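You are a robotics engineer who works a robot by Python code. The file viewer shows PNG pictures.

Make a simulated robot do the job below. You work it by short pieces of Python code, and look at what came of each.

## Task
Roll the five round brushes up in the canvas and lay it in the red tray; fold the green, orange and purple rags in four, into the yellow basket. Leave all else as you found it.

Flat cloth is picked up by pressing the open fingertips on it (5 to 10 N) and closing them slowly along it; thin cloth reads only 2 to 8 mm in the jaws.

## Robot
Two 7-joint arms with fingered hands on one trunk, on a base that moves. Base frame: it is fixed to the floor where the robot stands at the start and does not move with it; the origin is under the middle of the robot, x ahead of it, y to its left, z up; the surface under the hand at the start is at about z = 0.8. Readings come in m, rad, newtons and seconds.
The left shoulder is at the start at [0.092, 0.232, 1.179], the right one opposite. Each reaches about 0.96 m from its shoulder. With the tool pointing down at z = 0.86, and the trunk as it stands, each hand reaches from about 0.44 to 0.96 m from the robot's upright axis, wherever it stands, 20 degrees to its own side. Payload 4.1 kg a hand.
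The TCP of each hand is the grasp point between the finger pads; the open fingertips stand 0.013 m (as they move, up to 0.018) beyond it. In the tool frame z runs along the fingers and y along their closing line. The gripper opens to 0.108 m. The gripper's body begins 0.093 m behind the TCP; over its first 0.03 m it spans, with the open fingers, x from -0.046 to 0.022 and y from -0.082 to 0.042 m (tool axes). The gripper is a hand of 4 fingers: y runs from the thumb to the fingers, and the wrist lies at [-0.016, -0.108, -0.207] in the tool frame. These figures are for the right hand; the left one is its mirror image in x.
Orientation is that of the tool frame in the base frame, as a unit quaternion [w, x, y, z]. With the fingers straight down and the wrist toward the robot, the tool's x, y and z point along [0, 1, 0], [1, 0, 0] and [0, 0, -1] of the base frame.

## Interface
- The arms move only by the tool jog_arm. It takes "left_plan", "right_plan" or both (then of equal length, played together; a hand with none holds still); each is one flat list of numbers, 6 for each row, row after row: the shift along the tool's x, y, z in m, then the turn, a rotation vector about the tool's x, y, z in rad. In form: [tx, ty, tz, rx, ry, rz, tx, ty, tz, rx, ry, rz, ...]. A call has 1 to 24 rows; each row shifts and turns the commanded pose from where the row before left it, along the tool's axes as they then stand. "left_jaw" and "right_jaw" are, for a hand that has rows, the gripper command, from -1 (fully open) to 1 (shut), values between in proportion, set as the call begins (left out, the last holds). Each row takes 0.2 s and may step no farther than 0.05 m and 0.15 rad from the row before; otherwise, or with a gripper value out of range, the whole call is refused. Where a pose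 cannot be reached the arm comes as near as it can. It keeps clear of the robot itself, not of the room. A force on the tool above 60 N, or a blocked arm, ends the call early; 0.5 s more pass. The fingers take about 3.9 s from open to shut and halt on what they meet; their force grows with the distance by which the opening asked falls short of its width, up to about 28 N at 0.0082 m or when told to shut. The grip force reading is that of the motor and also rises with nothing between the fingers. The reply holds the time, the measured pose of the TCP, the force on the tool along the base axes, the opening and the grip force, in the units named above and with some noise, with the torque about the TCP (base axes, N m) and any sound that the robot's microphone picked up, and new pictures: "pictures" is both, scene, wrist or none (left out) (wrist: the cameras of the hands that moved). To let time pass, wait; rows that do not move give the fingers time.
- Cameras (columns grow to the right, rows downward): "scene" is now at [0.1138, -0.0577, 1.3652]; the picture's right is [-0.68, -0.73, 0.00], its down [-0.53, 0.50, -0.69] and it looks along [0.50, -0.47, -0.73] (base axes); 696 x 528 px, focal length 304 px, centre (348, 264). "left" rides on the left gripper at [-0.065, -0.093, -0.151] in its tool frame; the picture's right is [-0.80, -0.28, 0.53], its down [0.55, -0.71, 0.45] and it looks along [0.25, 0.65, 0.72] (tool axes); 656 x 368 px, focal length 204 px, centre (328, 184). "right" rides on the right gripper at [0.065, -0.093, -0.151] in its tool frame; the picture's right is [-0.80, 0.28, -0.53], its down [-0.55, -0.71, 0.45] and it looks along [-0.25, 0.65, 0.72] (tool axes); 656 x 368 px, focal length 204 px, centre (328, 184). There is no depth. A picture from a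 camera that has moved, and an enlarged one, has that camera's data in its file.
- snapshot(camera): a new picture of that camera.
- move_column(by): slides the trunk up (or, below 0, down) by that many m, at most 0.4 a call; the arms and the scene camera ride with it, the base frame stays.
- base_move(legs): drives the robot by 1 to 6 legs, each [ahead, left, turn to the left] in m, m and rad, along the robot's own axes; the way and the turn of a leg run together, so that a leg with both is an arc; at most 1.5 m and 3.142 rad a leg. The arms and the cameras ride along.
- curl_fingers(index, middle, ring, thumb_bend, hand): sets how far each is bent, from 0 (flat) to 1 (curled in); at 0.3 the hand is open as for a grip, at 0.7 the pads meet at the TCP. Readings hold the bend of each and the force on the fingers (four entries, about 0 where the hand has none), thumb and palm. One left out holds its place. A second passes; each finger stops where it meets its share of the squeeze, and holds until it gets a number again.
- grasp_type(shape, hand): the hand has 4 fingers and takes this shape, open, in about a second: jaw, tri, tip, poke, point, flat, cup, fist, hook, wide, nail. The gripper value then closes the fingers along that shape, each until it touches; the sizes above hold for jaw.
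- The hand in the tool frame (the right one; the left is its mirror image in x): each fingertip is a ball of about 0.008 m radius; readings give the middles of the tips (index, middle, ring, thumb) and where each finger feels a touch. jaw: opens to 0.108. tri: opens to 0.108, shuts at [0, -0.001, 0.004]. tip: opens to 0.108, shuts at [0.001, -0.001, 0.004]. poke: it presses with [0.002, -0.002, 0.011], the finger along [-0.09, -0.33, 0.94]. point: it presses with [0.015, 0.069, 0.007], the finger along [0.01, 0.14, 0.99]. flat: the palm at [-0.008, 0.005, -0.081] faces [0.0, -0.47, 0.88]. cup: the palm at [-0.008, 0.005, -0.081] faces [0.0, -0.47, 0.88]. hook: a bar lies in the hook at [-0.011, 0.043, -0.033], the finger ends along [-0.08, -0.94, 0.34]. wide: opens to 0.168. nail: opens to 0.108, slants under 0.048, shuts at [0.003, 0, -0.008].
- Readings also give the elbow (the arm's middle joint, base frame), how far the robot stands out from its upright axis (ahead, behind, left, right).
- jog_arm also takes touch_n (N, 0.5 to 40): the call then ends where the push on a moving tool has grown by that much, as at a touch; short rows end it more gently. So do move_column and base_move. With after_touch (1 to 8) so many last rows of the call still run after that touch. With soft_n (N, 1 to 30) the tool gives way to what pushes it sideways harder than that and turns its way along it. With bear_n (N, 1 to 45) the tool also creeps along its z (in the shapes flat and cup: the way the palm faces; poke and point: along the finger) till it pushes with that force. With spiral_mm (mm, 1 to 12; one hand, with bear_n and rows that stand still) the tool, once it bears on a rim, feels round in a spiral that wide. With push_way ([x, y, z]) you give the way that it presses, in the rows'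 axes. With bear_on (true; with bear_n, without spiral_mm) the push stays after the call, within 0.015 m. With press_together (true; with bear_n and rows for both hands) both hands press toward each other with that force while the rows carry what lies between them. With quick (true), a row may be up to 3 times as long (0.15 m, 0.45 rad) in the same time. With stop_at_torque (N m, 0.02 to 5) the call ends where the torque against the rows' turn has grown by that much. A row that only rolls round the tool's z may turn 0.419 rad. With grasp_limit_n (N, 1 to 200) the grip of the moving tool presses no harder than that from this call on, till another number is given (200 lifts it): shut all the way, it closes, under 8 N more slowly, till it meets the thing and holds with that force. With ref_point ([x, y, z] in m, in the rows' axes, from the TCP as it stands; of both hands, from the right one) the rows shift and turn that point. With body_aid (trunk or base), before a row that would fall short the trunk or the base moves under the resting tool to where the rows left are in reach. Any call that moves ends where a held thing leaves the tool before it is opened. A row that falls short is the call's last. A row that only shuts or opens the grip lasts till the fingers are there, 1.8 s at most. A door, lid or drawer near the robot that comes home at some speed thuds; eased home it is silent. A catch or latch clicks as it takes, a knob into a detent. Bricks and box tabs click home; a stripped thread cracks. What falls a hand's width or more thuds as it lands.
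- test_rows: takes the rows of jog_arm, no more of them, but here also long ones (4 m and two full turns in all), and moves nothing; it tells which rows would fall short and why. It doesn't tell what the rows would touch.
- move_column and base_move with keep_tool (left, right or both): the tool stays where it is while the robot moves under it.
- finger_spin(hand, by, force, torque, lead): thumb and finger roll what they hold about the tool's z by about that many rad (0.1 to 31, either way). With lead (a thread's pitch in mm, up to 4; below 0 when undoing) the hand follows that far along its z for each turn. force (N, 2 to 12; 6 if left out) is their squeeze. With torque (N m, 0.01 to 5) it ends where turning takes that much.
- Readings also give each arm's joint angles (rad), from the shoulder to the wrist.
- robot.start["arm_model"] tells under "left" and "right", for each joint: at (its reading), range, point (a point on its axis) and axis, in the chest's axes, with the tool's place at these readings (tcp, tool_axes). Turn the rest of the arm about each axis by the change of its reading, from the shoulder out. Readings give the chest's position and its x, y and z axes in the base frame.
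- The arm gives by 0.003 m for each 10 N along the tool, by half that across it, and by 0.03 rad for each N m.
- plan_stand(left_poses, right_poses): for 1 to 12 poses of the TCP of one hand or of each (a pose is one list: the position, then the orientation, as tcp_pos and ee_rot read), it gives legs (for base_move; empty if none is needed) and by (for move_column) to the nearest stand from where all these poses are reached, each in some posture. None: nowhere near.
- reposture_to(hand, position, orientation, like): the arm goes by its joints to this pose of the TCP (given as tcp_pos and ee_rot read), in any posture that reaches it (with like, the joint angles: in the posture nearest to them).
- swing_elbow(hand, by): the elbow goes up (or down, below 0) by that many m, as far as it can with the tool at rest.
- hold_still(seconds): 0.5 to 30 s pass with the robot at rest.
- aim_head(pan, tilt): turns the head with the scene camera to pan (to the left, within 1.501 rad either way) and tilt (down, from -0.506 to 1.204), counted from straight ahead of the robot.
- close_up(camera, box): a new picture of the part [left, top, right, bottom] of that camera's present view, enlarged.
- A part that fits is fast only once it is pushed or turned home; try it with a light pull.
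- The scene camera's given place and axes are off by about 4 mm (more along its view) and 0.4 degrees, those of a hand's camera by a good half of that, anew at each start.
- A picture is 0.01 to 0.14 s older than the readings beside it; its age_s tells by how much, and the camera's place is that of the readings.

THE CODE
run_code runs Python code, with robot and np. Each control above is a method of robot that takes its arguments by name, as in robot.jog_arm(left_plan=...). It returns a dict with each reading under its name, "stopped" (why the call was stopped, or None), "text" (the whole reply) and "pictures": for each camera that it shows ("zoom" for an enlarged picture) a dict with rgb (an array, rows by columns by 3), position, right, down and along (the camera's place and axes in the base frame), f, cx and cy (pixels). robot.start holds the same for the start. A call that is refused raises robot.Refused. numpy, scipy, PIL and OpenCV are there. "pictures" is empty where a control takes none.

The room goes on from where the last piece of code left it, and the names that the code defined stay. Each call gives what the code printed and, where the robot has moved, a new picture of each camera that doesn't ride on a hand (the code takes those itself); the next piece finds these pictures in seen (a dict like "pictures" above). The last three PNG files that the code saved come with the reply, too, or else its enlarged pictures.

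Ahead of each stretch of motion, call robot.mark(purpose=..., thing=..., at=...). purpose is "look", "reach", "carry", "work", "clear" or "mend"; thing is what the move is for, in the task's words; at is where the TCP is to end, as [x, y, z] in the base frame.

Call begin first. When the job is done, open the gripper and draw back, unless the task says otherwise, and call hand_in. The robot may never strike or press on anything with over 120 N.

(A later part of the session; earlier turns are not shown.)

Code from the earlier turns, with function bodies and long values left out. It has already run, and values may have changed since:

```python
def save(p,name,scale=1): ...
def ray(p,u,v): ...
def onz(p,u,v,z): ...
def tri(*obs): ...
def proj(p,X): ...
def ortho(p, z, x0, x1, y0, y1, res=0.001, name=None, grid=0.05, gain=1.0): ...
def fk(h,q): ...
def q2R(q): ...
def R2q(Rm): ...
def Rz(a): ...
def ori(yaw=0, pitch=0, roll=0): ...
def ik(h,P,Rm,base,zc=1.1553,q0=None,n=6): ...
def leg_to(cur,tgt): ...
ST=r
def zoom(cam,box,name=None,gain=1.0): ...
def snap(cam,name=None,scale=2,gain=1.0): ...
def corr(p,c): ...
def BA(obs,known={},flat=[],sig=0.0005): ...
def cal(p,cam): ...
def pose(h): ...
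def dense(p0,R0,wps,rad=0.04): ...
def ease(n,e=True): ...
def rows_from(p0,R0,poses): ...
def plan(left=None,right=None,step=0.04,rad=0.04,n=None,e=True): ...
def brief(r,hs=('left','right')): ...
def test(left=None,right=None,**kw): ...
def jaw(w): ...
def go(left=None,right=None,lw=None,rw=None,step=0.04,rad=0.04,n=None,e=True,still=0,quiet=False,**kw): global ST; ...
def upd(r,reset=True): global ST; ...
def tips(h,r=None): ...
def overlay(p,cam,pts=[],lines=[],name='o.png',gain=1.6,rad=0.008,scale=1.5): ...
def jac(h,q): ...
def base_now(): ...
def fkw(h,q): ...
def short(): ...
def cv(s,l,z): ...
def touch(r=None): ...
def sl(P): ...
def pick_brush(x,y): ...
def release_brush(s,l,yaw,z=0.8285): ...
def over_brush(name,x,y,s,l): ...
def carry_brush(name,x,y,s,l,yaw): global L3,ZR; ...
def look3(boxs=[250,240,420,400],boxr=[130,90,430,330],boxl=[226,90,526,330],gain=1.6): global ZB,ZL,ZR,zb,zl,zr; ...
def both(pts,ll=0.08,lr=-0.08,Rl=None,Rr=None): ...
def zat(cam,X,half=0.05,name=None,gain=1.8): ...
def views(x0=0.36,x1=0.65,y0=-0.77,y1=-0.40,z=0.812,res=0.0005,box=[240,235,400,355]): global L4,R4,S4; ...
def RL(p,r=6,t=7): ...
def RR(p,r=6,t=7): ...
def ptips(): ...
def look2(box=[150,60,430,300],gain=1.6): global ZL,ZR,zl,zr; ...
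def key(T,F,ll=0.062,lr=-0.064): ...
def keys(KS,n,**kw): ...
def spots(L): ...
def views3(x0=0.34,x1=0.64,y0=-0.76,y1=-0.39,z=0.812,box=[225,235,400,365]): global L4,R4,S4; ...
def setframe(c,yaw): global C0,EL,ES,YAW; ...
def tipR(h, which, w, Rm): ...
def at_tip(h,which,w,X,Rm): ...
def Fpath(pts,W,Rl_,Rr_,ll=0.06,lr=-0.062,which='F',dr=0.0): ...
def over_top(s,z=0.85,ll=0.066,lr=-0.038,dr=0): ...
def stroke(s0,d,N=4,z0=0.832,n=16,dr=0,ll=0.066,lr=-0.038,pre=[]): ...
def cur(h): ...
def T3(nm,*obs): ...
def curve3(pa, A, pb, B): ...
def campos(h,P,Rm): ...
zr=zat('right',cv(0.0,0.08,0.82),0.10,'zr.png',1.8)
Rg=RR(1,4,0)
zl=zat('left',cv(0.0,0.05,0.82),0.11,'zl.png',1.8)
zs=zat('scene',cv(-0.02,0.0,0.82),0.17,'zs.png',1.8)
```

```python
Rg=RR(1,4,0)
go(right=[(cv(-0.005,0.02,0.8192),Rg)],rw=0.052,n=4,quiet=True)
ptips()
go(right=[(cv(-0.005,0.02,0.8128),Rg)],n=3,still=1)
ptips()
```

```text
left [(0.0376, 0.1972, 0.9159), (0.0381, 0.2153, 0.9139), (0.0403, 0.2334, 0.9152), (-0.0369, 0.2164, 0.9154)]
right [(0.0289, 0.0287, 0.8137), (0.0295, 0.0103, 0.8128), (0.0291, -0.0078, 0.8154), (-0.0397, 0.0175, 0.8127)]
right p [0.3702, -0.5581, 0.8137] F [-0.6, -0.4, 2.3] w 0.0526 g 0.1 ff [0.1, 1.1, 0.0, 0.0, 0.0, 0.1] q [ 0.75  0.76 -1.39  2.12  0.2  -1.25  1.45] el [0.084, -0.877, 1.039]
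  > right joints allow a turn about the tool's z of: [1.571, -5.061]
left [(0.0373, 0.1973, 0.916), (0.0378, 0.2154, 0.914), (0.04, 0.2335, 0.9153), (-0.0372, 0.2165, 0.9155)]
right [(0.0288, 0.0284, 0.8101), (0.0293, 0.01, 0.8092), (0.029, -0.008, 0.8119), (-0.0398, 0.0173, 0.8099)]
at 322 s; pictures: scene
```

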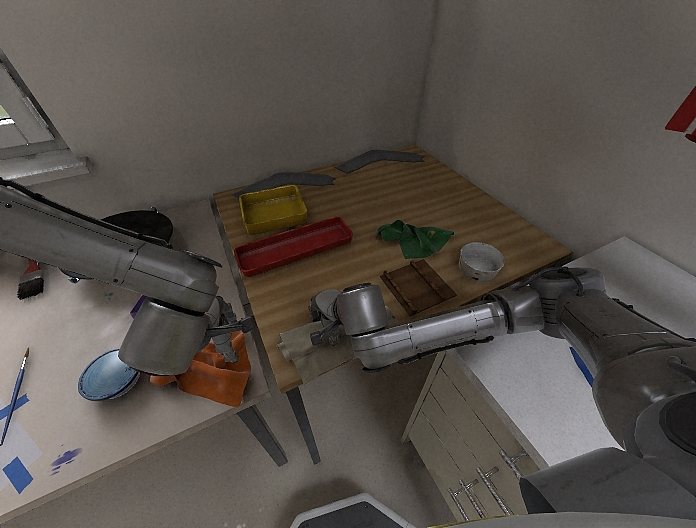

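```python
go(right=[cur('right')],rw=0.0,n=9,grasp_limit_n=24)
ptips()
print({k:v for k,v in ST.items() if k.startswith('right') and ('touch' in k or 'bend' in k or 'feel' in k)})
zl=zat('left',cv(0.0,0.05,0.82),0.10,'zl.png',1.8)
zr=zat('right',cv(-0.005,0.06,0.82),0.08,'zr.png',1.8)
```

```text
right p [0.3723, -0.5576, 0.8221] F [1.4, -0.2, 20.7] w 0.005 g 23.9 ff [0.6, 0.6, 0.0, 0.1, 0.3, 0.0] q [ 0.76  0.76 -1.38  2.13  0.22 -1.26  1.44] el [0.087, -0.878, 1.043]
  > right joints allow a turn about the tool's z of: [1.571, -5.061]
left [(0.0371, 0.1976, 0.9159), (0.0376, 0.2157, 0.9139), (0.0398, 0.2338, 0.9152), (-0.0375, 0.2168, 0.9154)]
right [(-0.0001, 0.0305, 0.8191), (0.0012, 0.0136, 0.8165), (0.0101, -0.0064, 0.8219), (-0.0236, 0.0188, 0.8204)]
{'right_bend': [0.7, 0.7, 0.68, 0.57], 'right_touch': [[0.0091, 0.0036, -0.0137], [-0.0077, -0.0002, 0.0084], None, [-0.0003, -0.0178, 0.0001]]}
at 327 s; pictures: scene, zl.png, zr.png
```

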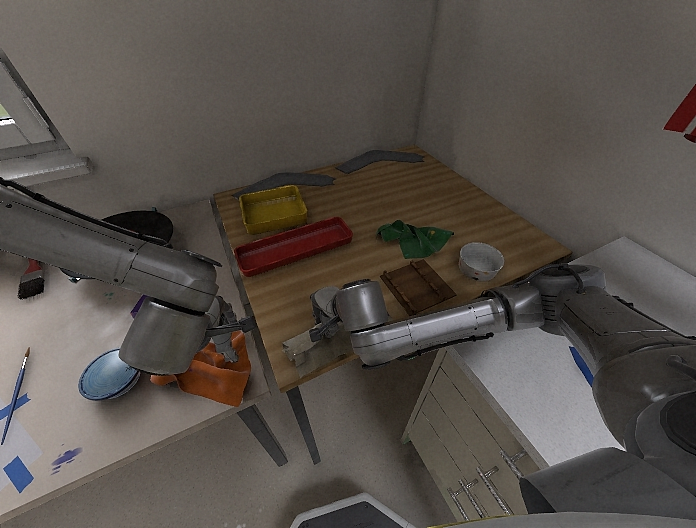

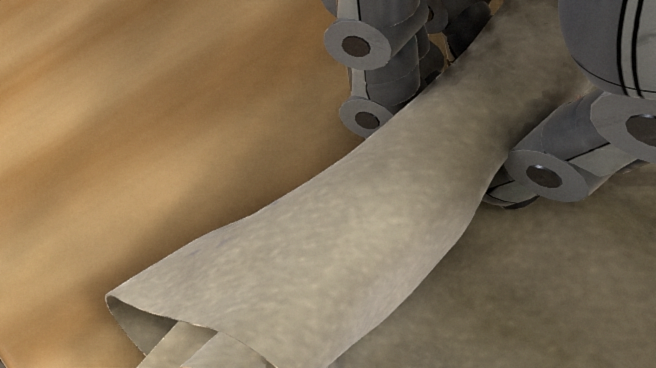

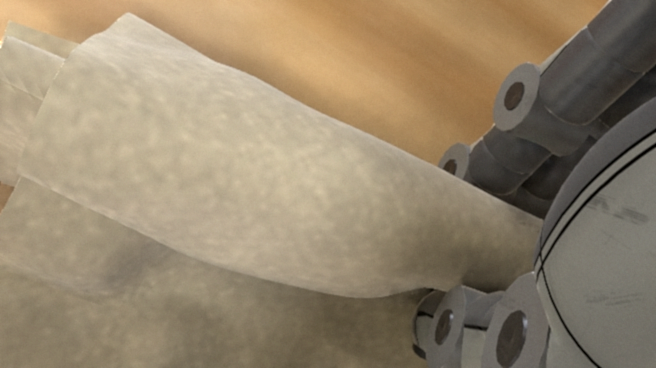

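```python
robot.mark(purpose='carry',thing='the canvas roll',at=[float(v) for v in cv(0.03,0.02,0.875)])
p,Rm=cur('right')
go(right=[(cv(-0.003,0.02,0.84),Rg),(cv(0.012,0.02,0.862),Rg)],n=8,rad=0.02)
ptips()
zl=zat('left',cv(0.0,0.03,0.84),0.15,'zl.png',1.8)
zs=zat('scene',cv(-0.0,0.0,0.83),0.18,'zs.png',1.8)
```

```text
right p [0.3849, -0.5586, 0.853] F [-0.9, 0.0, -1.6] w 0.0033 g 24.0 ff [0.9, 0.9, 0.0, 0.0, 0.1, 0.1] q [ 0.82  0.77 -1.34  2.17  0.3  -1.3   1.43] el [0.101, -0.88, 1.061]
  > right joints allow a turn about the tool's z of: [0.873, -1.222]
left [(0.0375, 0.1973, 0.9157), (0.038, 0.2154, 0.9137), (0.0402, 0.2335, 0.915), (-0.037, 0.2165, 0.9152)]
right [(0.012, 0.0303, 0.8479), (0.0131, 0.0139, 0.848), (0.0227, -0.0072, 0.8526), (-0.011, 0.0181, 0.8514)]
at 330 s; pictures: scene, zl.png, zs.png
```

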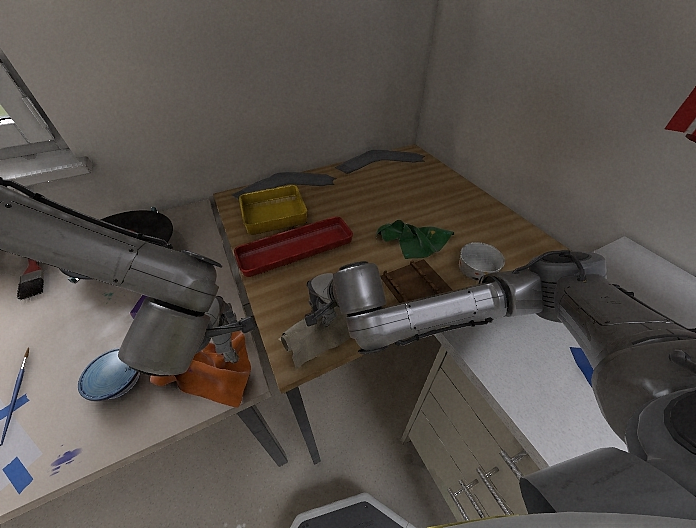

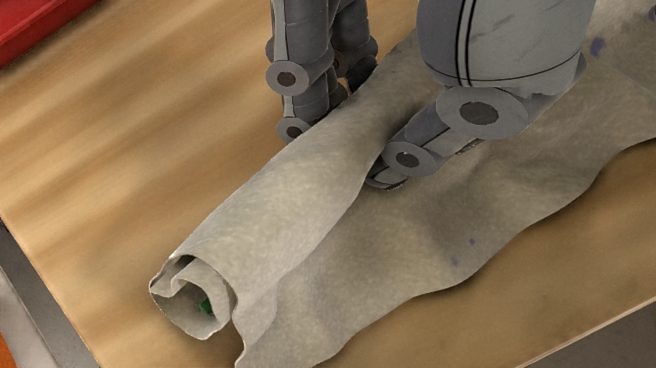

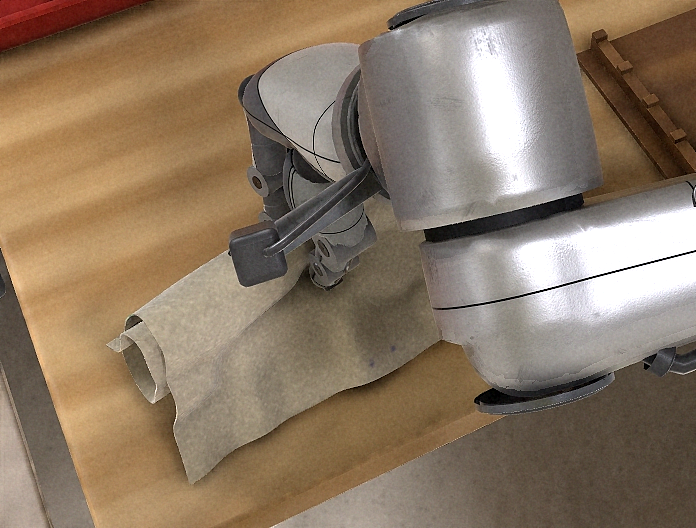

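```python
setframe((0.675,-0.616),-3)
Rc=RR(22,4,0)
W=[(np.array([0.41,-0.562,0.92]),RR(6,4,2)),(cv(-0.02,0.034,0.94),Rc)]
PS,n=plan(None,W+[(cv(0.05,0.034,0.90),Rc),(cv(0.0,0.034,0.84),RR(10,4,0))])
t=robot.test_rows(right_plan=rows_from(*cur('right'),PS['right']))['text'];print(t)
if t.startswith('every'):
    robot.mark(purpose='carry',thing='the canvas roll',at=[float(v) for v in cv(0,0.034,0.84)])
    go(right=W,n=15,rad=0.06)
    ptips()
    zl=zat('left',cv(-0.02,0.0,0.89),0.2,'zl.png',1.8)
    zs=zat('scene',cv(-0.02,0.0,0.88),0.22,'zs.png',1.8)
    zr=zat('right',cv(-0.02,0.1,0.9),0.14,'zr.png',1.8)
```

```text
every row is in reach
right fingertips at the last pose, as now bent (base frame): [[0.681, -0.573, 0.838], [0.681, -0.59, 0.837], [0.688, -0.611, 0.843], [0.658, -0.583, 0.836]]
right p [0.6569, -0.5826, 0.9411] F [0.2, -0.3, -1.7] w 0.0027 g 24.2 ff [0.9, 0.8, 0.0, 0.0, 0.2, 0.0] q [ 1.06  0.53 -1.23  1.45  0.21 -0.86  1.34] el [0.199, -0.802, 1.098]
  > right joints allow a turn about the tool's z of: [1.92, -1.745]
left [(-0.2708, 0.2211, 0.9156), (-0.2709, 0.2391, 0.9136), (-0.2694, 0.2573, 0.9149), (-0.346, 0.2376, 0.9151)]
right [(-0.0156, 0.0431, 0.9372), (-0.0147, 0.0267, 0.9378), (-0.0077, 0.0056, 0.9456), (-0.0384, 0.031, 0.9321)]
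at 334 s; pictures: scene, zl.png, zs.png, zr.png
```

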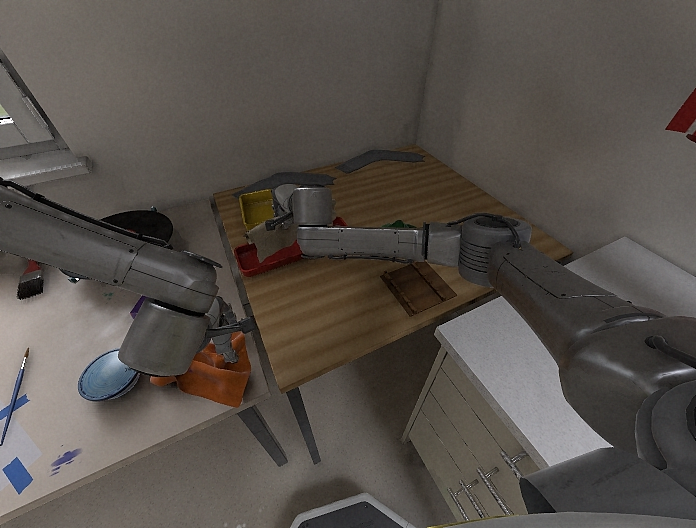

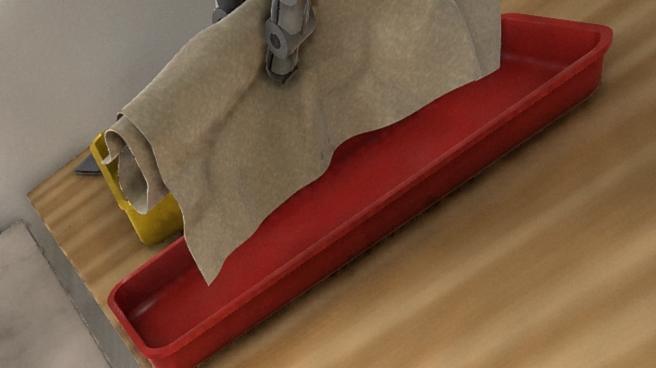

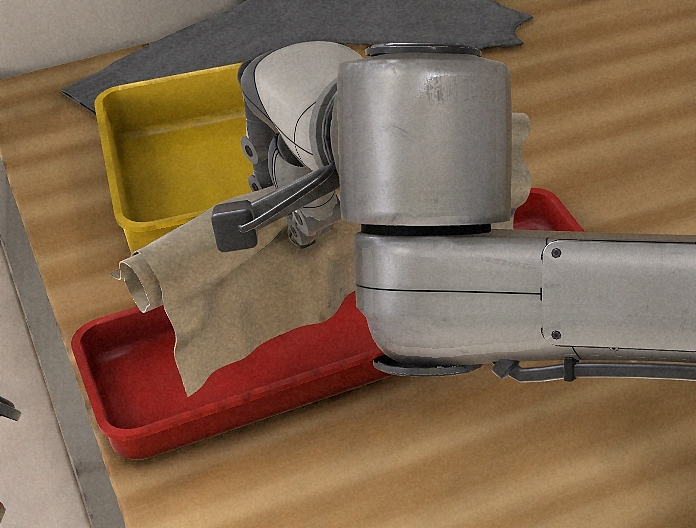

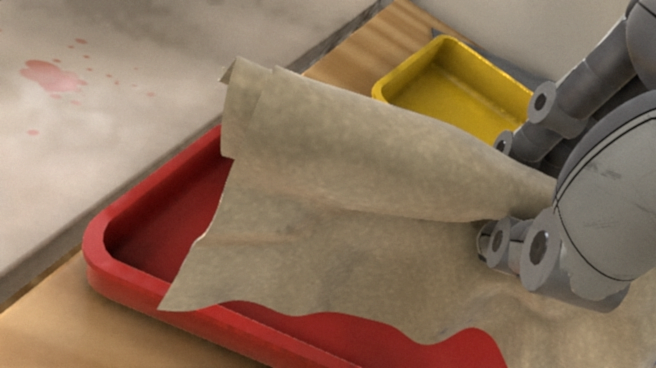

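```python
T3('tail L corner',(zs,190,396),(zl,209,287),(zr,158,309))
T3('inner corner',(zs,111,274),(zl,104,164),(zr,219,80))
T3('loop bottom L',(zs,145,311),(zl,142,212))
T3('outer top L',(zs,140,250),(zl,120,112),(zr,275,66))
print('edge');curve3(zl,[(260,226),(325,172),(360,135)],zr,[(158,309),(240,301),(300,317),(350,315),(400,330),(430,345),(480,328),(510,365)])
print('edge');curve3(zl,[(260,226),(325,172),(360,135)],zs,[(190,396),(215,371),(260,346),(300,327),(325,321),(350,294)])
zl2=zat('left',cv(-0.02,-0.07,0.92),0.14,'zl2.png',1.8)
```

```text
tail L corner [ 0.6064 -0.4894  0.8694] sl (-0.0751, 0.1229) err [0.0014, 0.0007, 0.0014]
inner corner [ 0.6339 -0.4728  0.9494] sl (-0.0485, 0.1409) err [0.0014, 0.0005, 0.0018]
loop bottom L [ 0.6421 -0.4829  0.9124] sl (-0.0398, 0.1312) err [0.002, 0.002]
outer top L [ 0.6237 -0.4893  0.9685] sl (-0.0579, 0.1238) err [0.0005, 0.0005, 0.0008]
edge
(260, 226) (-0.0545, 0.0753) 0.8696 [0.0, 0.0]
(325, 172) (-0.04, 0.0217) 0.8651 [0.0, 0.0]
(360, 135) (-0.0343, -0.0076) 0.8683 [0.0001, 0.0001]
edge
(260, 226) (-0.0527, 0.0748) 0.8686 [0.0001, 0.0001]
(325, 172) (-0.0384, 0.0209) 0.8642 [0.0, 0.0]
(360, 135) (-0.0573, 0.0093) 0.8857 [0.0051, 0.0051]
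at 337 s; pictures: zl2.png
```

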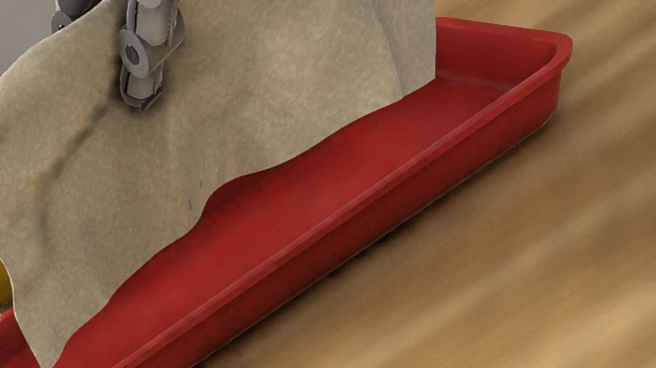

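```python
zl=zat('left',cv(-0.0,-0.08,0.93),0.17,'zl.png',1.8)
zs=zat('scene',cv(-0.0,-0.13,0.92),0.1,'zs.png',1.8)
snap('right','r.png',1.5,1.6)
```

```text
at 338 s; pictures: zl.png, zs.png, r.png
```

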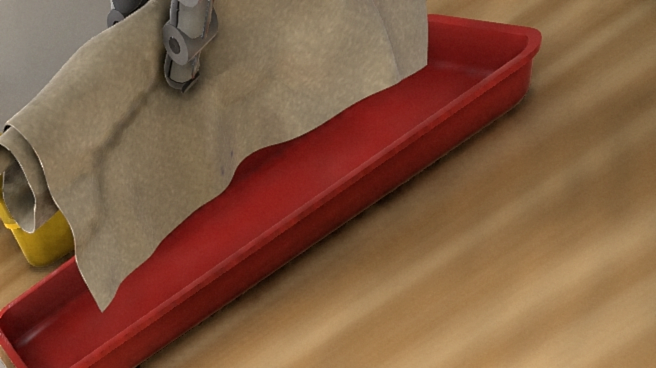

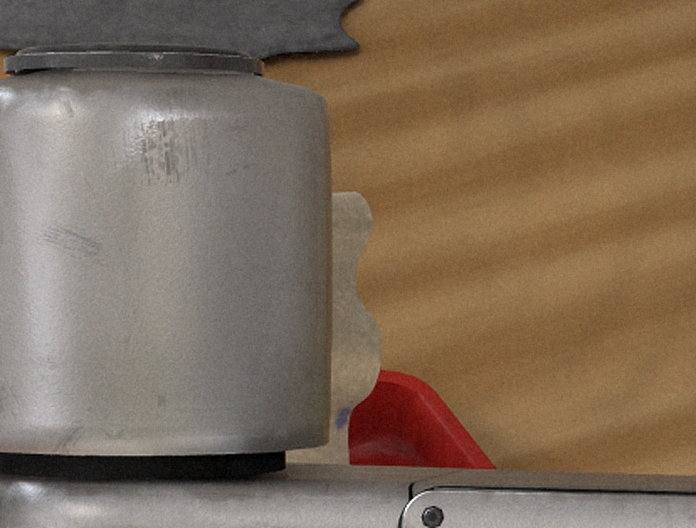

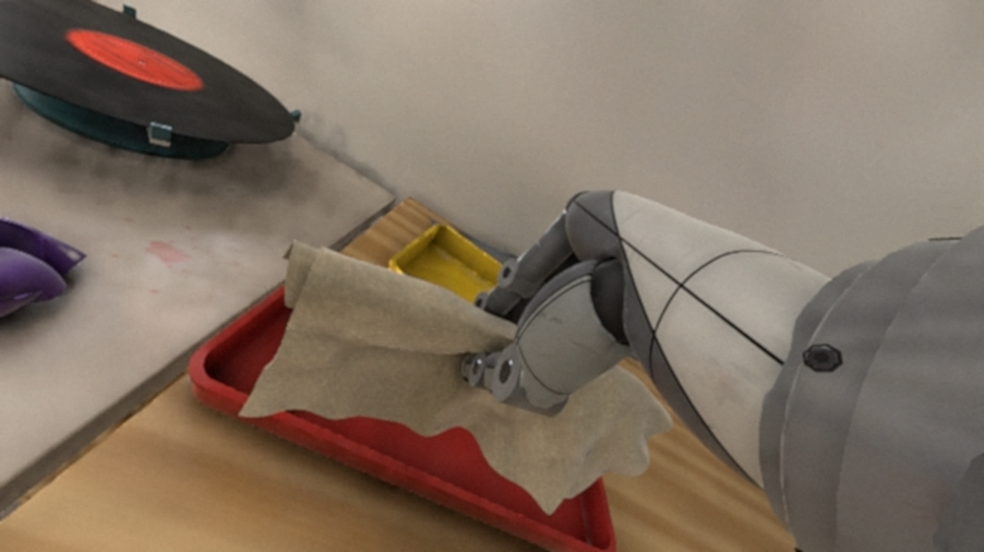

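```python
pr=cal(robot.snapshot(camera='right')['pictures']['right'],'right')
T3('tail R corner',(pr,549/1.5,515/1.5),(zl,428,66))
print('R lateral edge');curve3(zs,[(372,205),(360,270),(381,350),(352,410)],pr,np.array([(549,515),(575,497),(605,475),(640,474),(650,455),(646,438),(672,425),(665,405),(640,372),(625,362)])/1.5)
print('edge');curve3(zl,[(240,165),(300,137),(350,107),(400,82)],pr,np.array([(425,436),(455,427),(475,435),(495,470),(520,487),(549,515)])/1.5)
```

```text
tail R corner [ 0.6148 -0.6956  0.8616] sl (-0.056, -0.0826) err [0.0082, 0.0082]
R lateral edge
(372, 205) (0.0012, -0.1372) 0.9393 [0.0, 0.0]
(360, 270) (-0.0034, -0.1306) 0.9218 [0.0, 0.0]
(381, 350) (-0.024, -0.1272) 0.9082 [0.0, 0.0]
(352, 410) (-0.0248, -0.1169) 0.8907 [0.0, 0.0]
edge
(240, 165) (-0.0283, 0.0067) 0.8655 [0.0001, 0.0001]
(300, 137) (-0.0446, -0.0222) 0.8671 [0.0001, 0.0001]
(350, 107) (-0.0523, -0.0479) 0.8687 [0.0, 0.0]
(400, 82) (-0.0581, -0.0712) 0.8662 [0.0021, 0.0021]
at 338 s; pictures: none, as the robot has not moved
```

```python
Rc=RR(22,4,-9)
W=[(cv(0.112,0.033,0.94),Rc),(cv(0.116,0.033,0.899),Rc)]
W2=[(cv(0.088,0.033,0.878),Rc),(cv(0.035,0.033,0.872),RR(18,4,-9)),(cv(0.008,0.033,0.845),RR(8,4,-9))]
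PS,n=plan(None,W+W2)
t=robot.test_rows(right_plan=rows_from(*cur('right'),PS['right']))['text'];print(t)
if t.startswith('every'):
    go(right=W,n=12,rad=0.025)
    zl=zat('left',cv(0.07,0.0,0.87),0.24,'zl.png',1.8)
    zs=zat('scene',cv(0.07,0.03,0.86),0.2,'zs.png',1.8)
    snap('right','r.png',1.5,1.6)
```

```text
every row is in reach
right fingertips at the last pose, as now bent (base frame): [[0.691, -0.574, 0.842], [0.688, -0.59, 0.839], [0.692, -0.612, 0.846], [0.666, -0.58, 0.84]]
right p [0.7944, -0.587, 0.9204] F [-1.2, 0.9, -1.6] w 0.002 g 24.0 ff [0.8, 1.0, 0.1, 0.1, 0.1, 0.0] q [ 1.34  0.02 -1.61  0.26  0.8  -0.33  1.25] el [0.271, -0.596, 1.133]
  > right hand out of reach, approached as far as the arm can: row 10 (row 10: the arm is stretched; short by 0.004 m and 0.0 rad)
  > right joints allow a turn about the tool's z of: [0.0, -0.175]
at 341 s; pictures: scene, zl.png, zs.png, r.png
```

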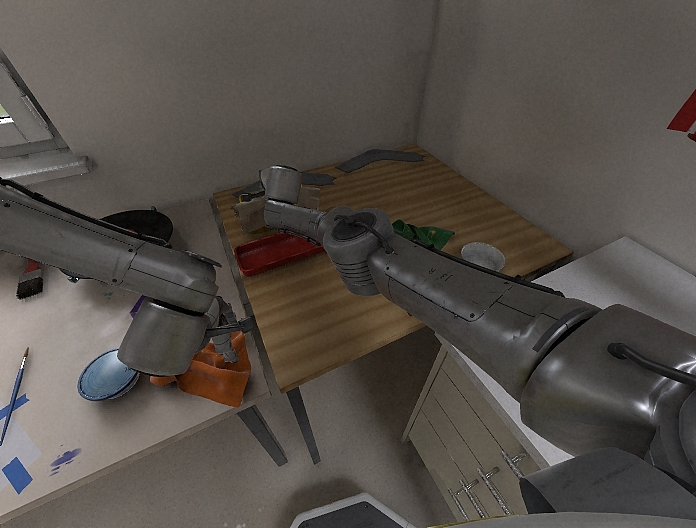

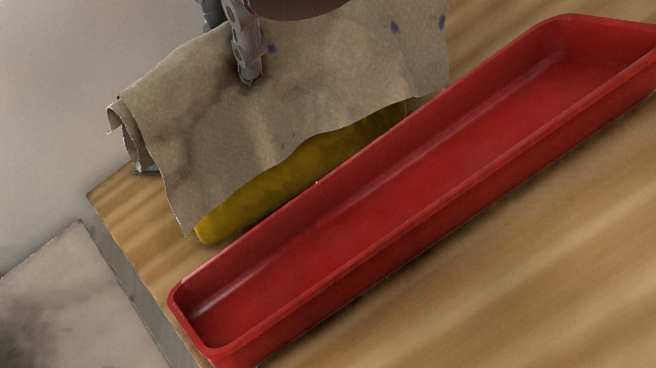

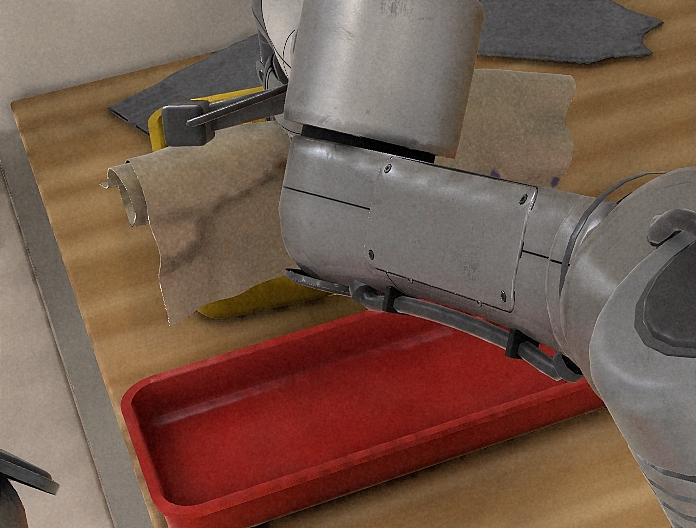

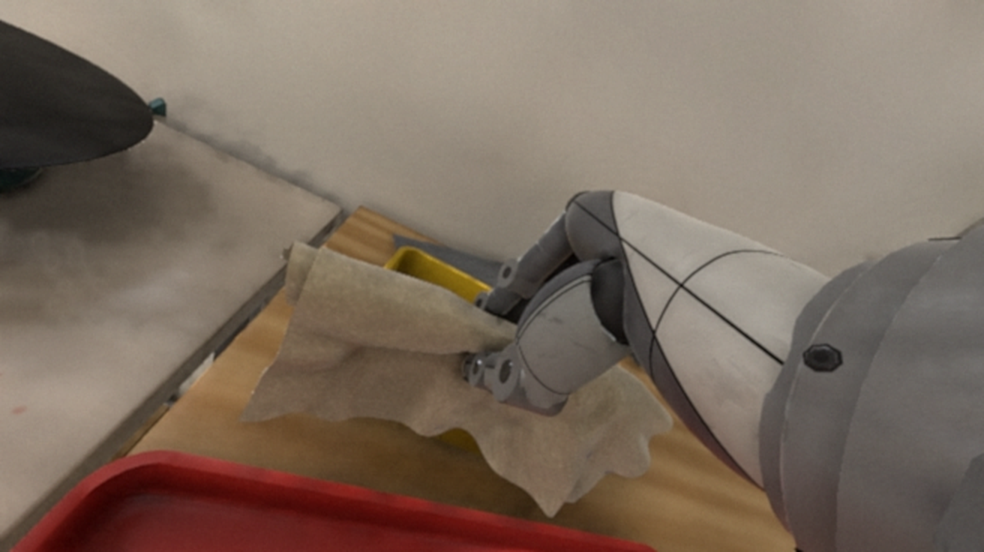

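```python
upd(robot.move_column(by=-0.024)); brief(ST,['right'])
zl0=zat('left',cv(0.07,0.0,0.85),0.22,'zl0.png',1.8)
go(right=[(cv(0.092,0.033,0.879),Rc),(cv(0.05,0.033,0.873),Rc)],n=8,rad=0.02)
zl=zat('left',cv(0.04,0.0,0.85),0.22,'zl.png',1.8)
zs=zat('scene',cv(0.03,0.06,0.85),0.15,'zs.png',1.8)
```

```text
right p [0.7935, -0.5871, 0.8969] F [-0.6, 0.9, -1.6] w 0.002 g 23.8 ff [0.8, 1.1, 0.1, 0.0, 0.1, 0.0] q [ 1.34  0.02 -1.6   0.27  0.76 -0.34  1.26] el [0.27, -0.5979, 1.109]
right p [0.7234, -0.5864, 0.8736] F [-0.3, 0.3, -0.8] w 0.002 g 23.7 ff [0.7, 1.0, 0.1, 0.0, 0.2, 0.1] q [ 1.11  0.33 -1.26  1.01  0.17 -0.71  1.48] el [0.231, -0.73, 1.065]
  > right joints allow a turn about the tool's z of: [1.047, -1.047]
at 345 s; pictures: scene, zl0.png, zl.png, zs.png
```

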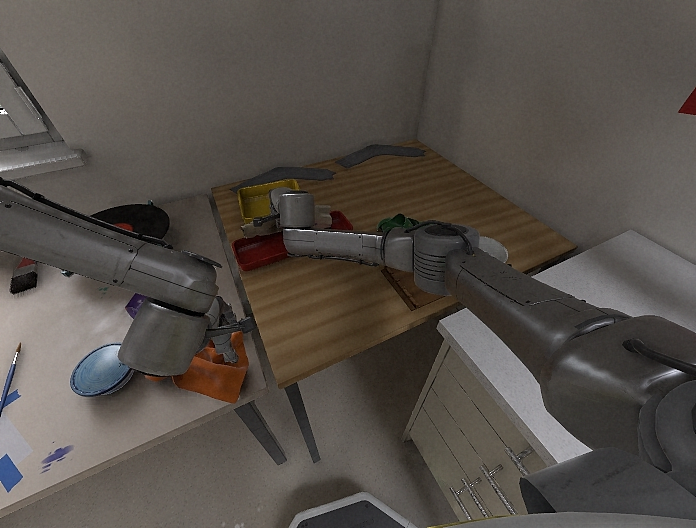

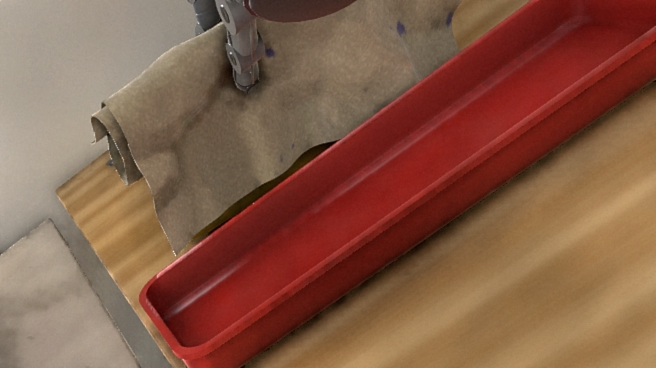

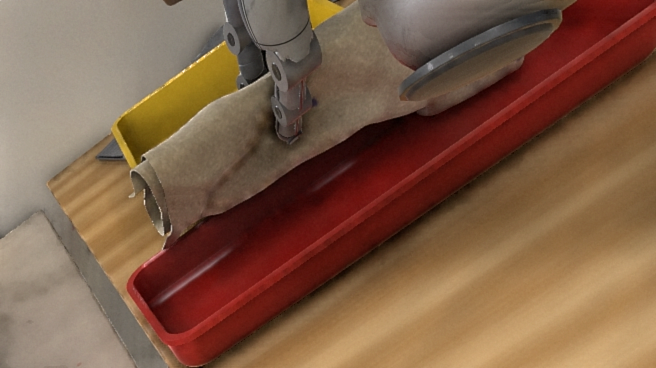

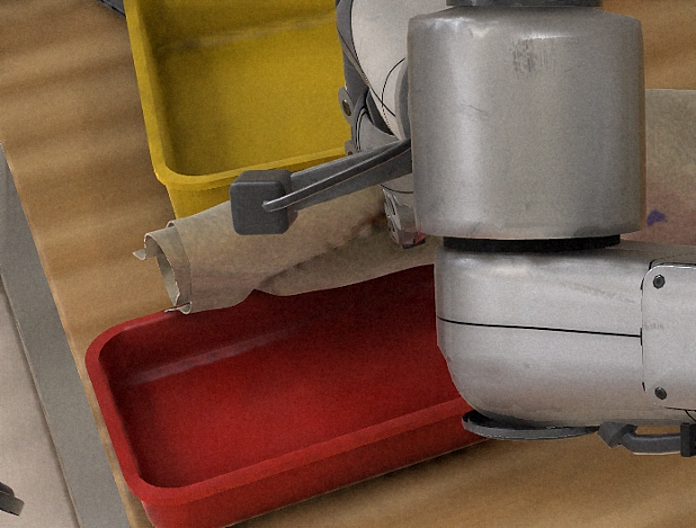

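```python
go(right=[(cv(0.018,0.033,0.868),RR(18,4,-9)),(cv(0.004,0.033,0.848),RR(12,4,-9)),(cv(0.003,0.033,0.834),RR(8,4,-9))],n=9,rad=0.015)
ptips()
zl=zat('left',cv(0.0,0.02,0.83),0.2,'zl.png',1.8)
zs=zat('scene',cv(0.0,0.06,0.83),0.15,'zs.png',1.8)
snap('right','r.png',1.5,1.6)
```

```text
right p [0.6795, -0.5837, 0.8345] F [-0.6, 1.0, -0.4] w 0.002 g 23.9 ff [0.7, 1.1, 0.0, 0.0, 0.2, 0.0] q [ 1.14  0.36 -1.32  1.1   0.51 -0.86  1.3 ] el [0.233, -0.739, 1.077]
  > right joints allow a turn about the tool's z of: [0.873, -0.524]
left [(-0.2708, 0.2213, 0.8921), (-0.2709, 0.2393, 0.8901), (-0.2694, 0.2575, 0.8914), (-0.346, 0.2378, 0.8916)]
right [(0.0086, 0.0421, 0.8307), (0.0064, 0.0252, 0.8279), (0.0115, 0.004, 0.8353), (-0.0174, 0.0342, 0.8303)]
at 350 s; pictures: scene, zl.png, zs.png, r.png
```

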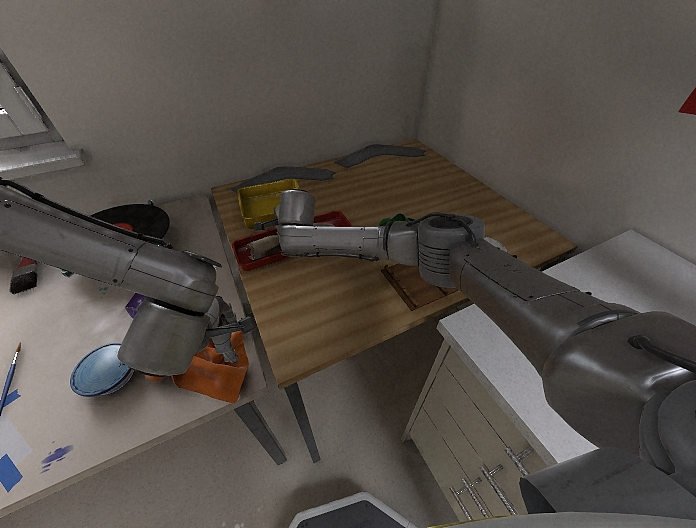

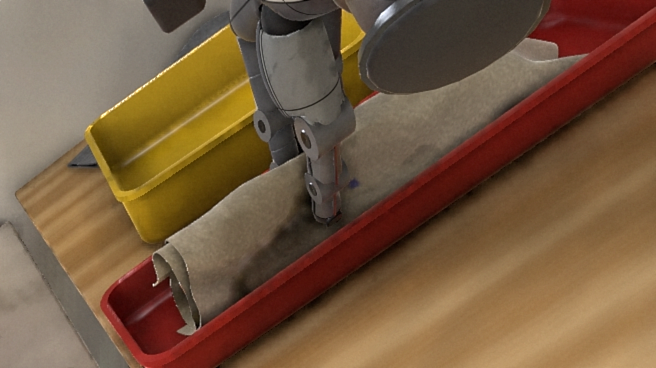

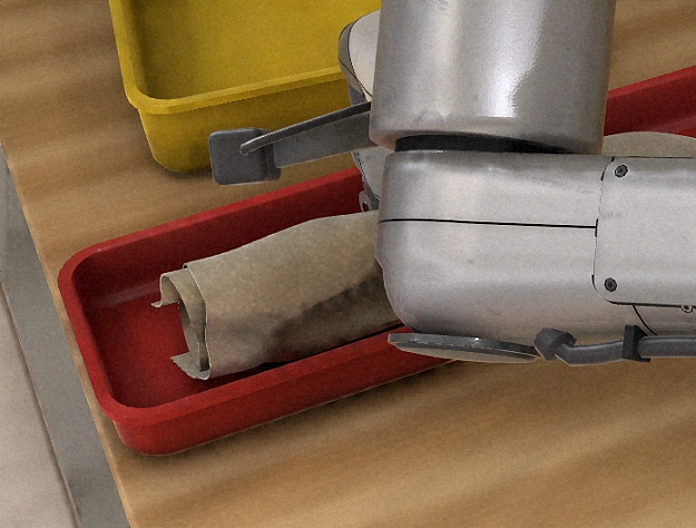

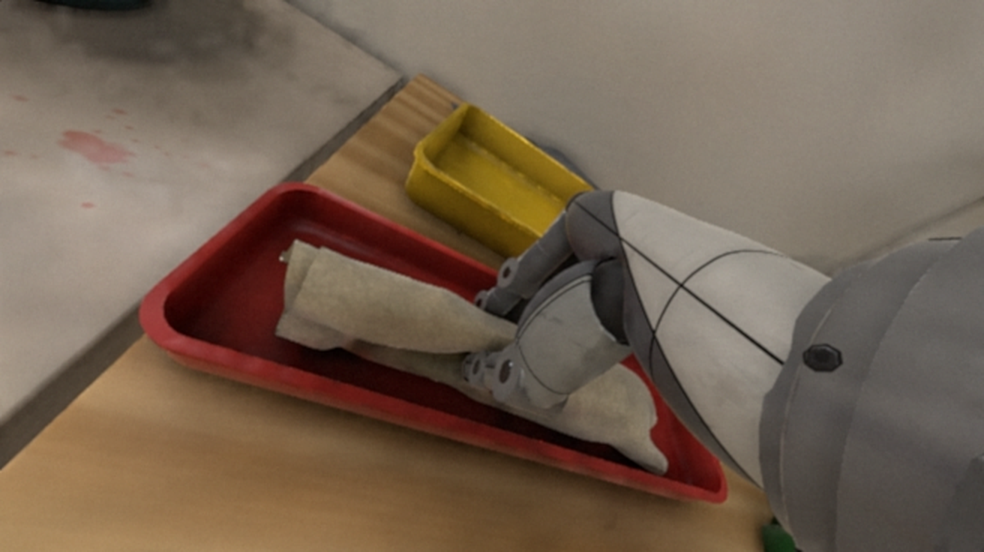

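```python
go(right=[(cv(0.000,0.033,0.829),RR(6,4,-9))],n=2,quiet=True)
robot.mark(purpose='clear',thing='the canvas roll',at=[float(v) for v in cv(0,0.033,0.90)])
go(right=[cur('right')],rw=0.048,n=9)
zl0=zat('left',cv(0.0,0.02,0.83),0.2,'zl0.png',1.8)
go(right=[(cv(-0.002,0.033,0.90),RR(6,4,-9))],n=6)
zl=zat('left',cv(0.0,0.0,0.83),0.22,'zl.png',1.8)
snap('right','r.png',1.5,1.6)
```

```text
right p [0.6772, -0.5835, 0.8321] F [-0.1, 0.6, -0.9] w 0.0479 g 0.0 ff [0.0, 0.1, 0.0, 0.1, 0.0, 0.0] q [ 1.15  0.36 -1.32  1.09  0.56 -0.87  1.27] el [0.236, -0.736, 1.08]
  > right joints allow a turn about the tool's z of: [0.873, -0.524]
right p [0.6741, -0.5826, 0.897] F [-1.2, -1.0, -0.7] w 0.0479 g 0.2 ff [0.0, 0.0, 0.0, 0.0, 0.0, 0.0] q [ 1.2   0.43 -1.26  1.23  0.62 -0.99  1.24] el [0.239, -0.756, 1.1089]
  > right joints allow a turn about the tool's z of: [1.047, -0.698]
at 357 s; pictures: scene, zl0.png, zl.png, r.png
```

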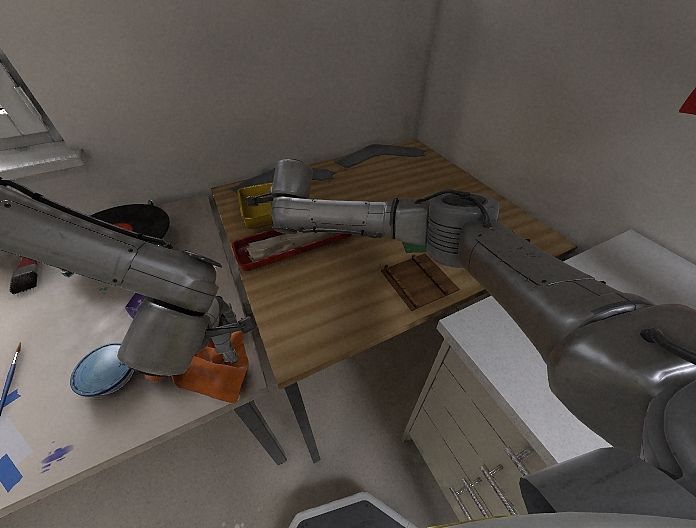

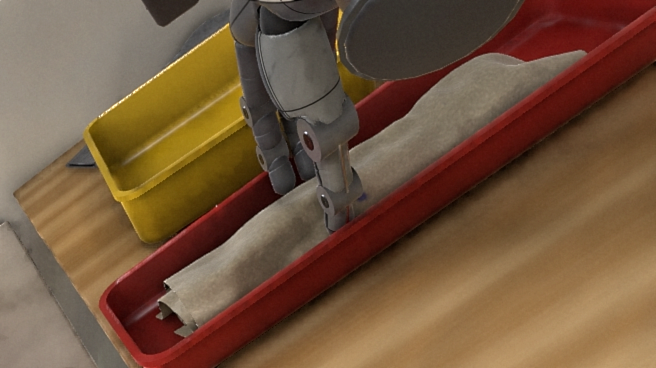

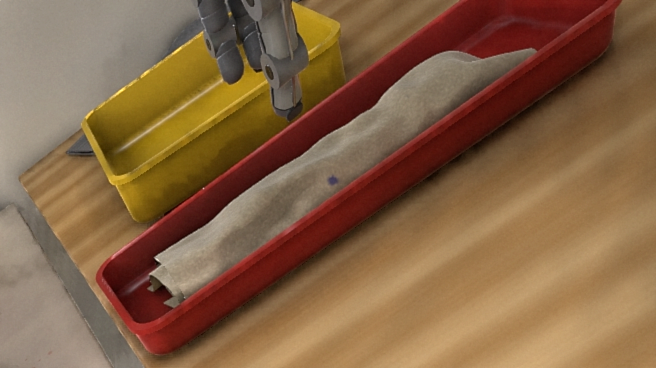

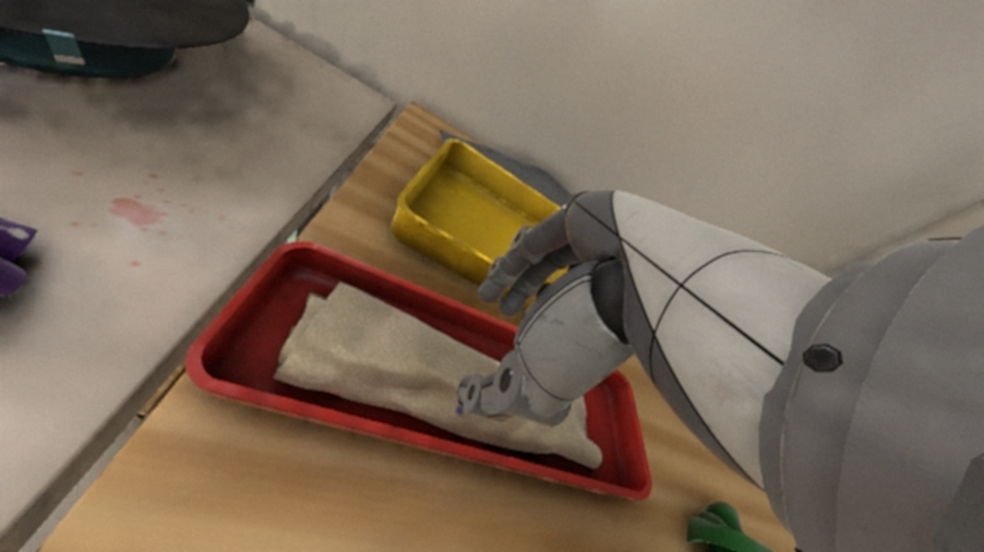

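```python
setframe((0.0,0.0),0)
W=[(np.array([0.62,-0.62,0.94]),ori(-10,4,3)),(np.array([0.44,-0.79,0.94]),ori(-25,0,3))]
robot.mark(purpose='reach',thing='the green rag',at=[0.474,-0.876,0.82])
go(right=W,rw=0.05,n=12,rad=0.06)
G=[0.54,-0.98,0.81]
zs=zat('scene',G,0.16,'zs.png',2.6)
zr=zat('right',G,0.2,'zr.png',2.6)
zl=zat('left',G,0.2,'zl.png',2.6)
```

```text
right p [0.4409, -0.791, 0.9388] F [-0.6, -0.5, -1.2] w 0.0499 g 0.1 ff [0.0, 0.0, 0.0, 0.1, 0.0, 0.0] q [ 0.96  1.16 -1.15  2.08  0.69 -1.23  1.45] el [0.044, -0.961, 1.163]
  > right joints allow a turn about the tool's z of: [1.745, -4.014]
at 361 s; pictures: scene, zs.png, zr.png, zl.png
```

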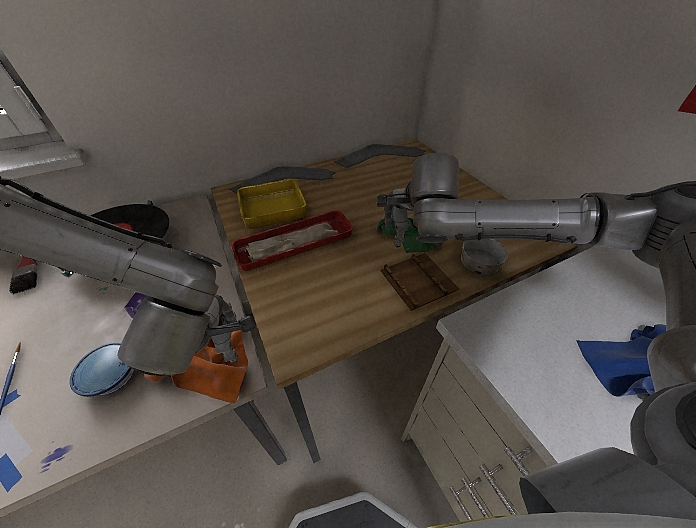

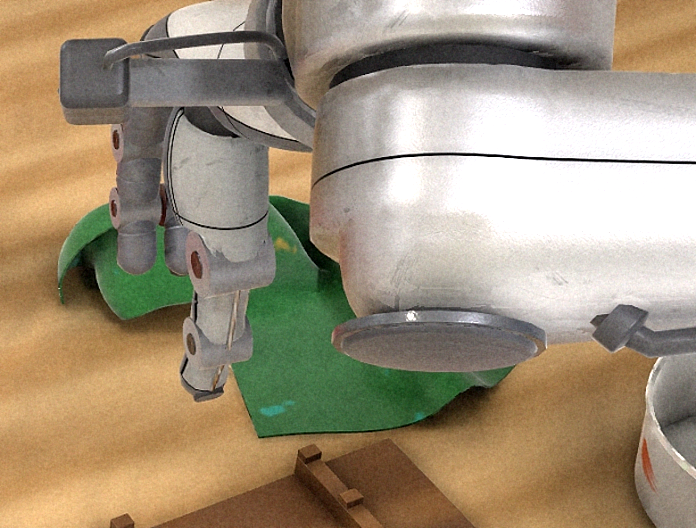

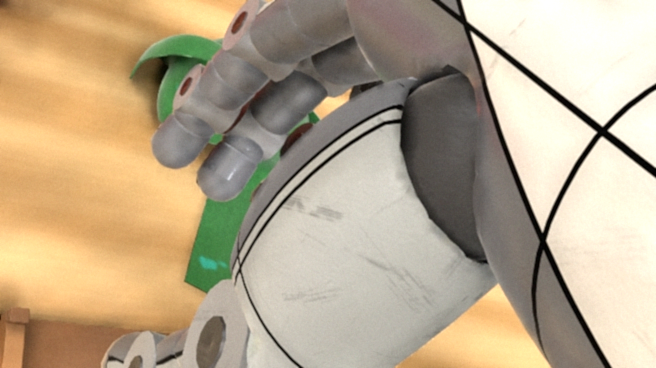

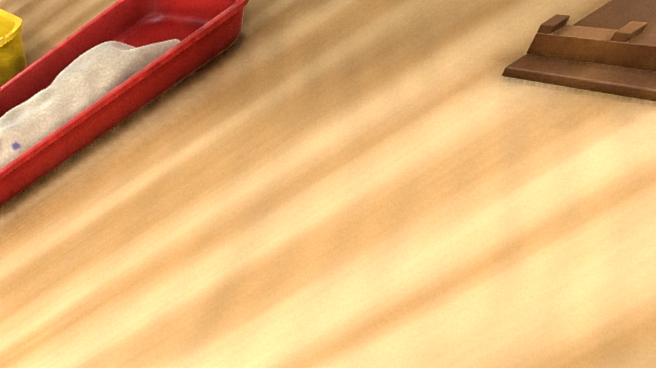

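```python
gA=T3('A',(zs,258,437),(zr,184,285)); gB=T3('B',(zs,62,303),(zr,131,78))
T3('cyan',(zs,277,409),(zr,209,263))
T3('rack corner',(zs,307,450),(zr,15,312))
print([np.round(onz(zs,u,v,0.802),3) for u,v in [(388,440),(415,422),(470,385),(232,365),(120,318)]])
zc=zat('scene',[0.675,-0.616,0.82],0.2,'zc.png',1.8)
zr2=zat('right',gB,0.07,'zr.png',2.2); zs2=zat('scene',gB,0.08,'zs.png',2.4)
```

```text
A [ 0.4734 -0.8742  0.8064] sl (0.4734, -0.8742) err [0.0011, 0.0011]
B [ 0.5887 -0.8512  0.8066] sl (0.5887, -0.8512) err [0.001, 0.001]
cyan [ 0.4881 -0.8958  0.7998] sl (0.4881, -0.8958) err [0.0022, 0.0022]
rack corner [ 0.4039 -0.7821  0.9113] sl (0.4039, -0.7821) err [0.0352, 0.0352]
[array([ 0.447, -0.926,  0.802]), array([ 0.45 , -0.943,  0.802]), array([ 0.457, -0.98 ,  0.802]), array([ 0.519, -0.897,  0.802]), array([ 0.57 , -0.872,  0.802])]
at 361 s; pictures: zc.png, zr.png, zs.png
```

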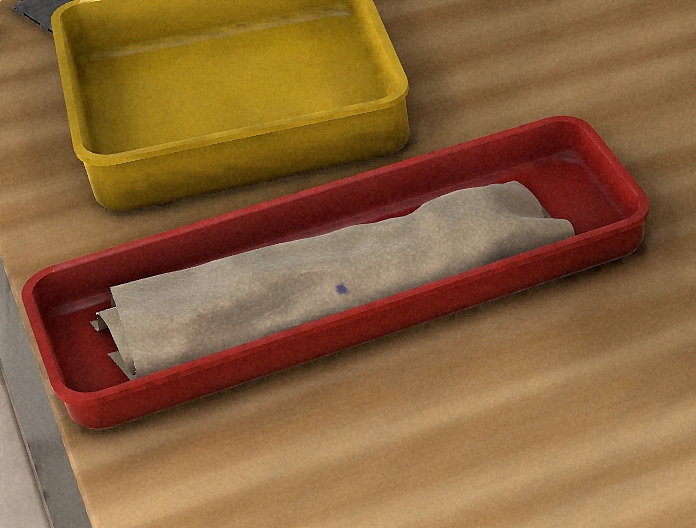

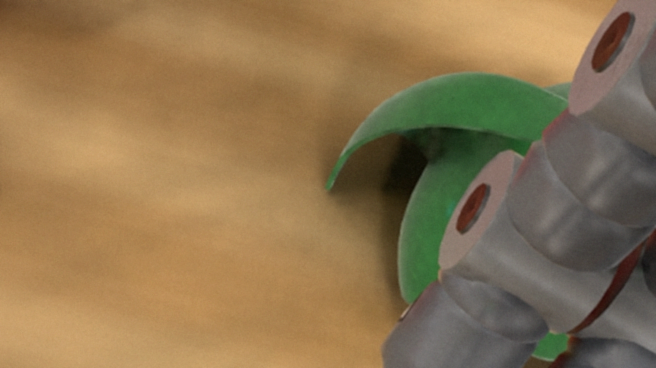

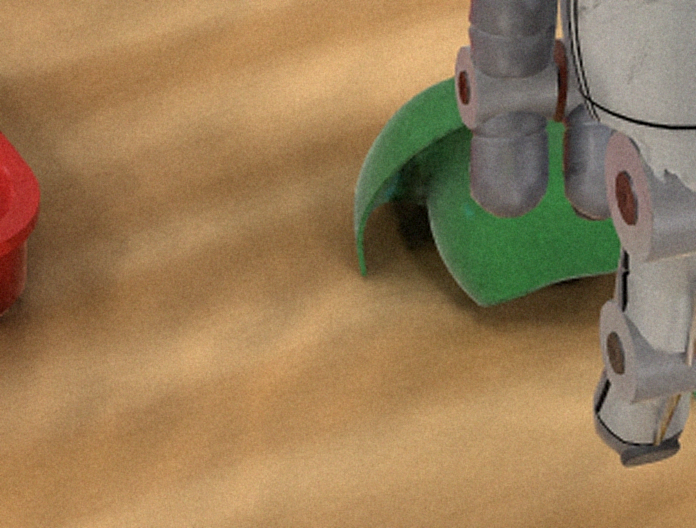

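```python
zs=zat('scene',[0.45,-0.86,0.81],0.10,'zs.png',2.4)
zr=zat('right',[0.46,-0.84,0.81],0.09,'zr.png',2.0)
o=ortho(zs,0.806,0.38,0.56,-0.98,-0.76,res=0.0004,name='o.png',grid=0.02,gain=2.2)
```

```text
at 361 s; pictures: zs.png, zr.png, o.png
```

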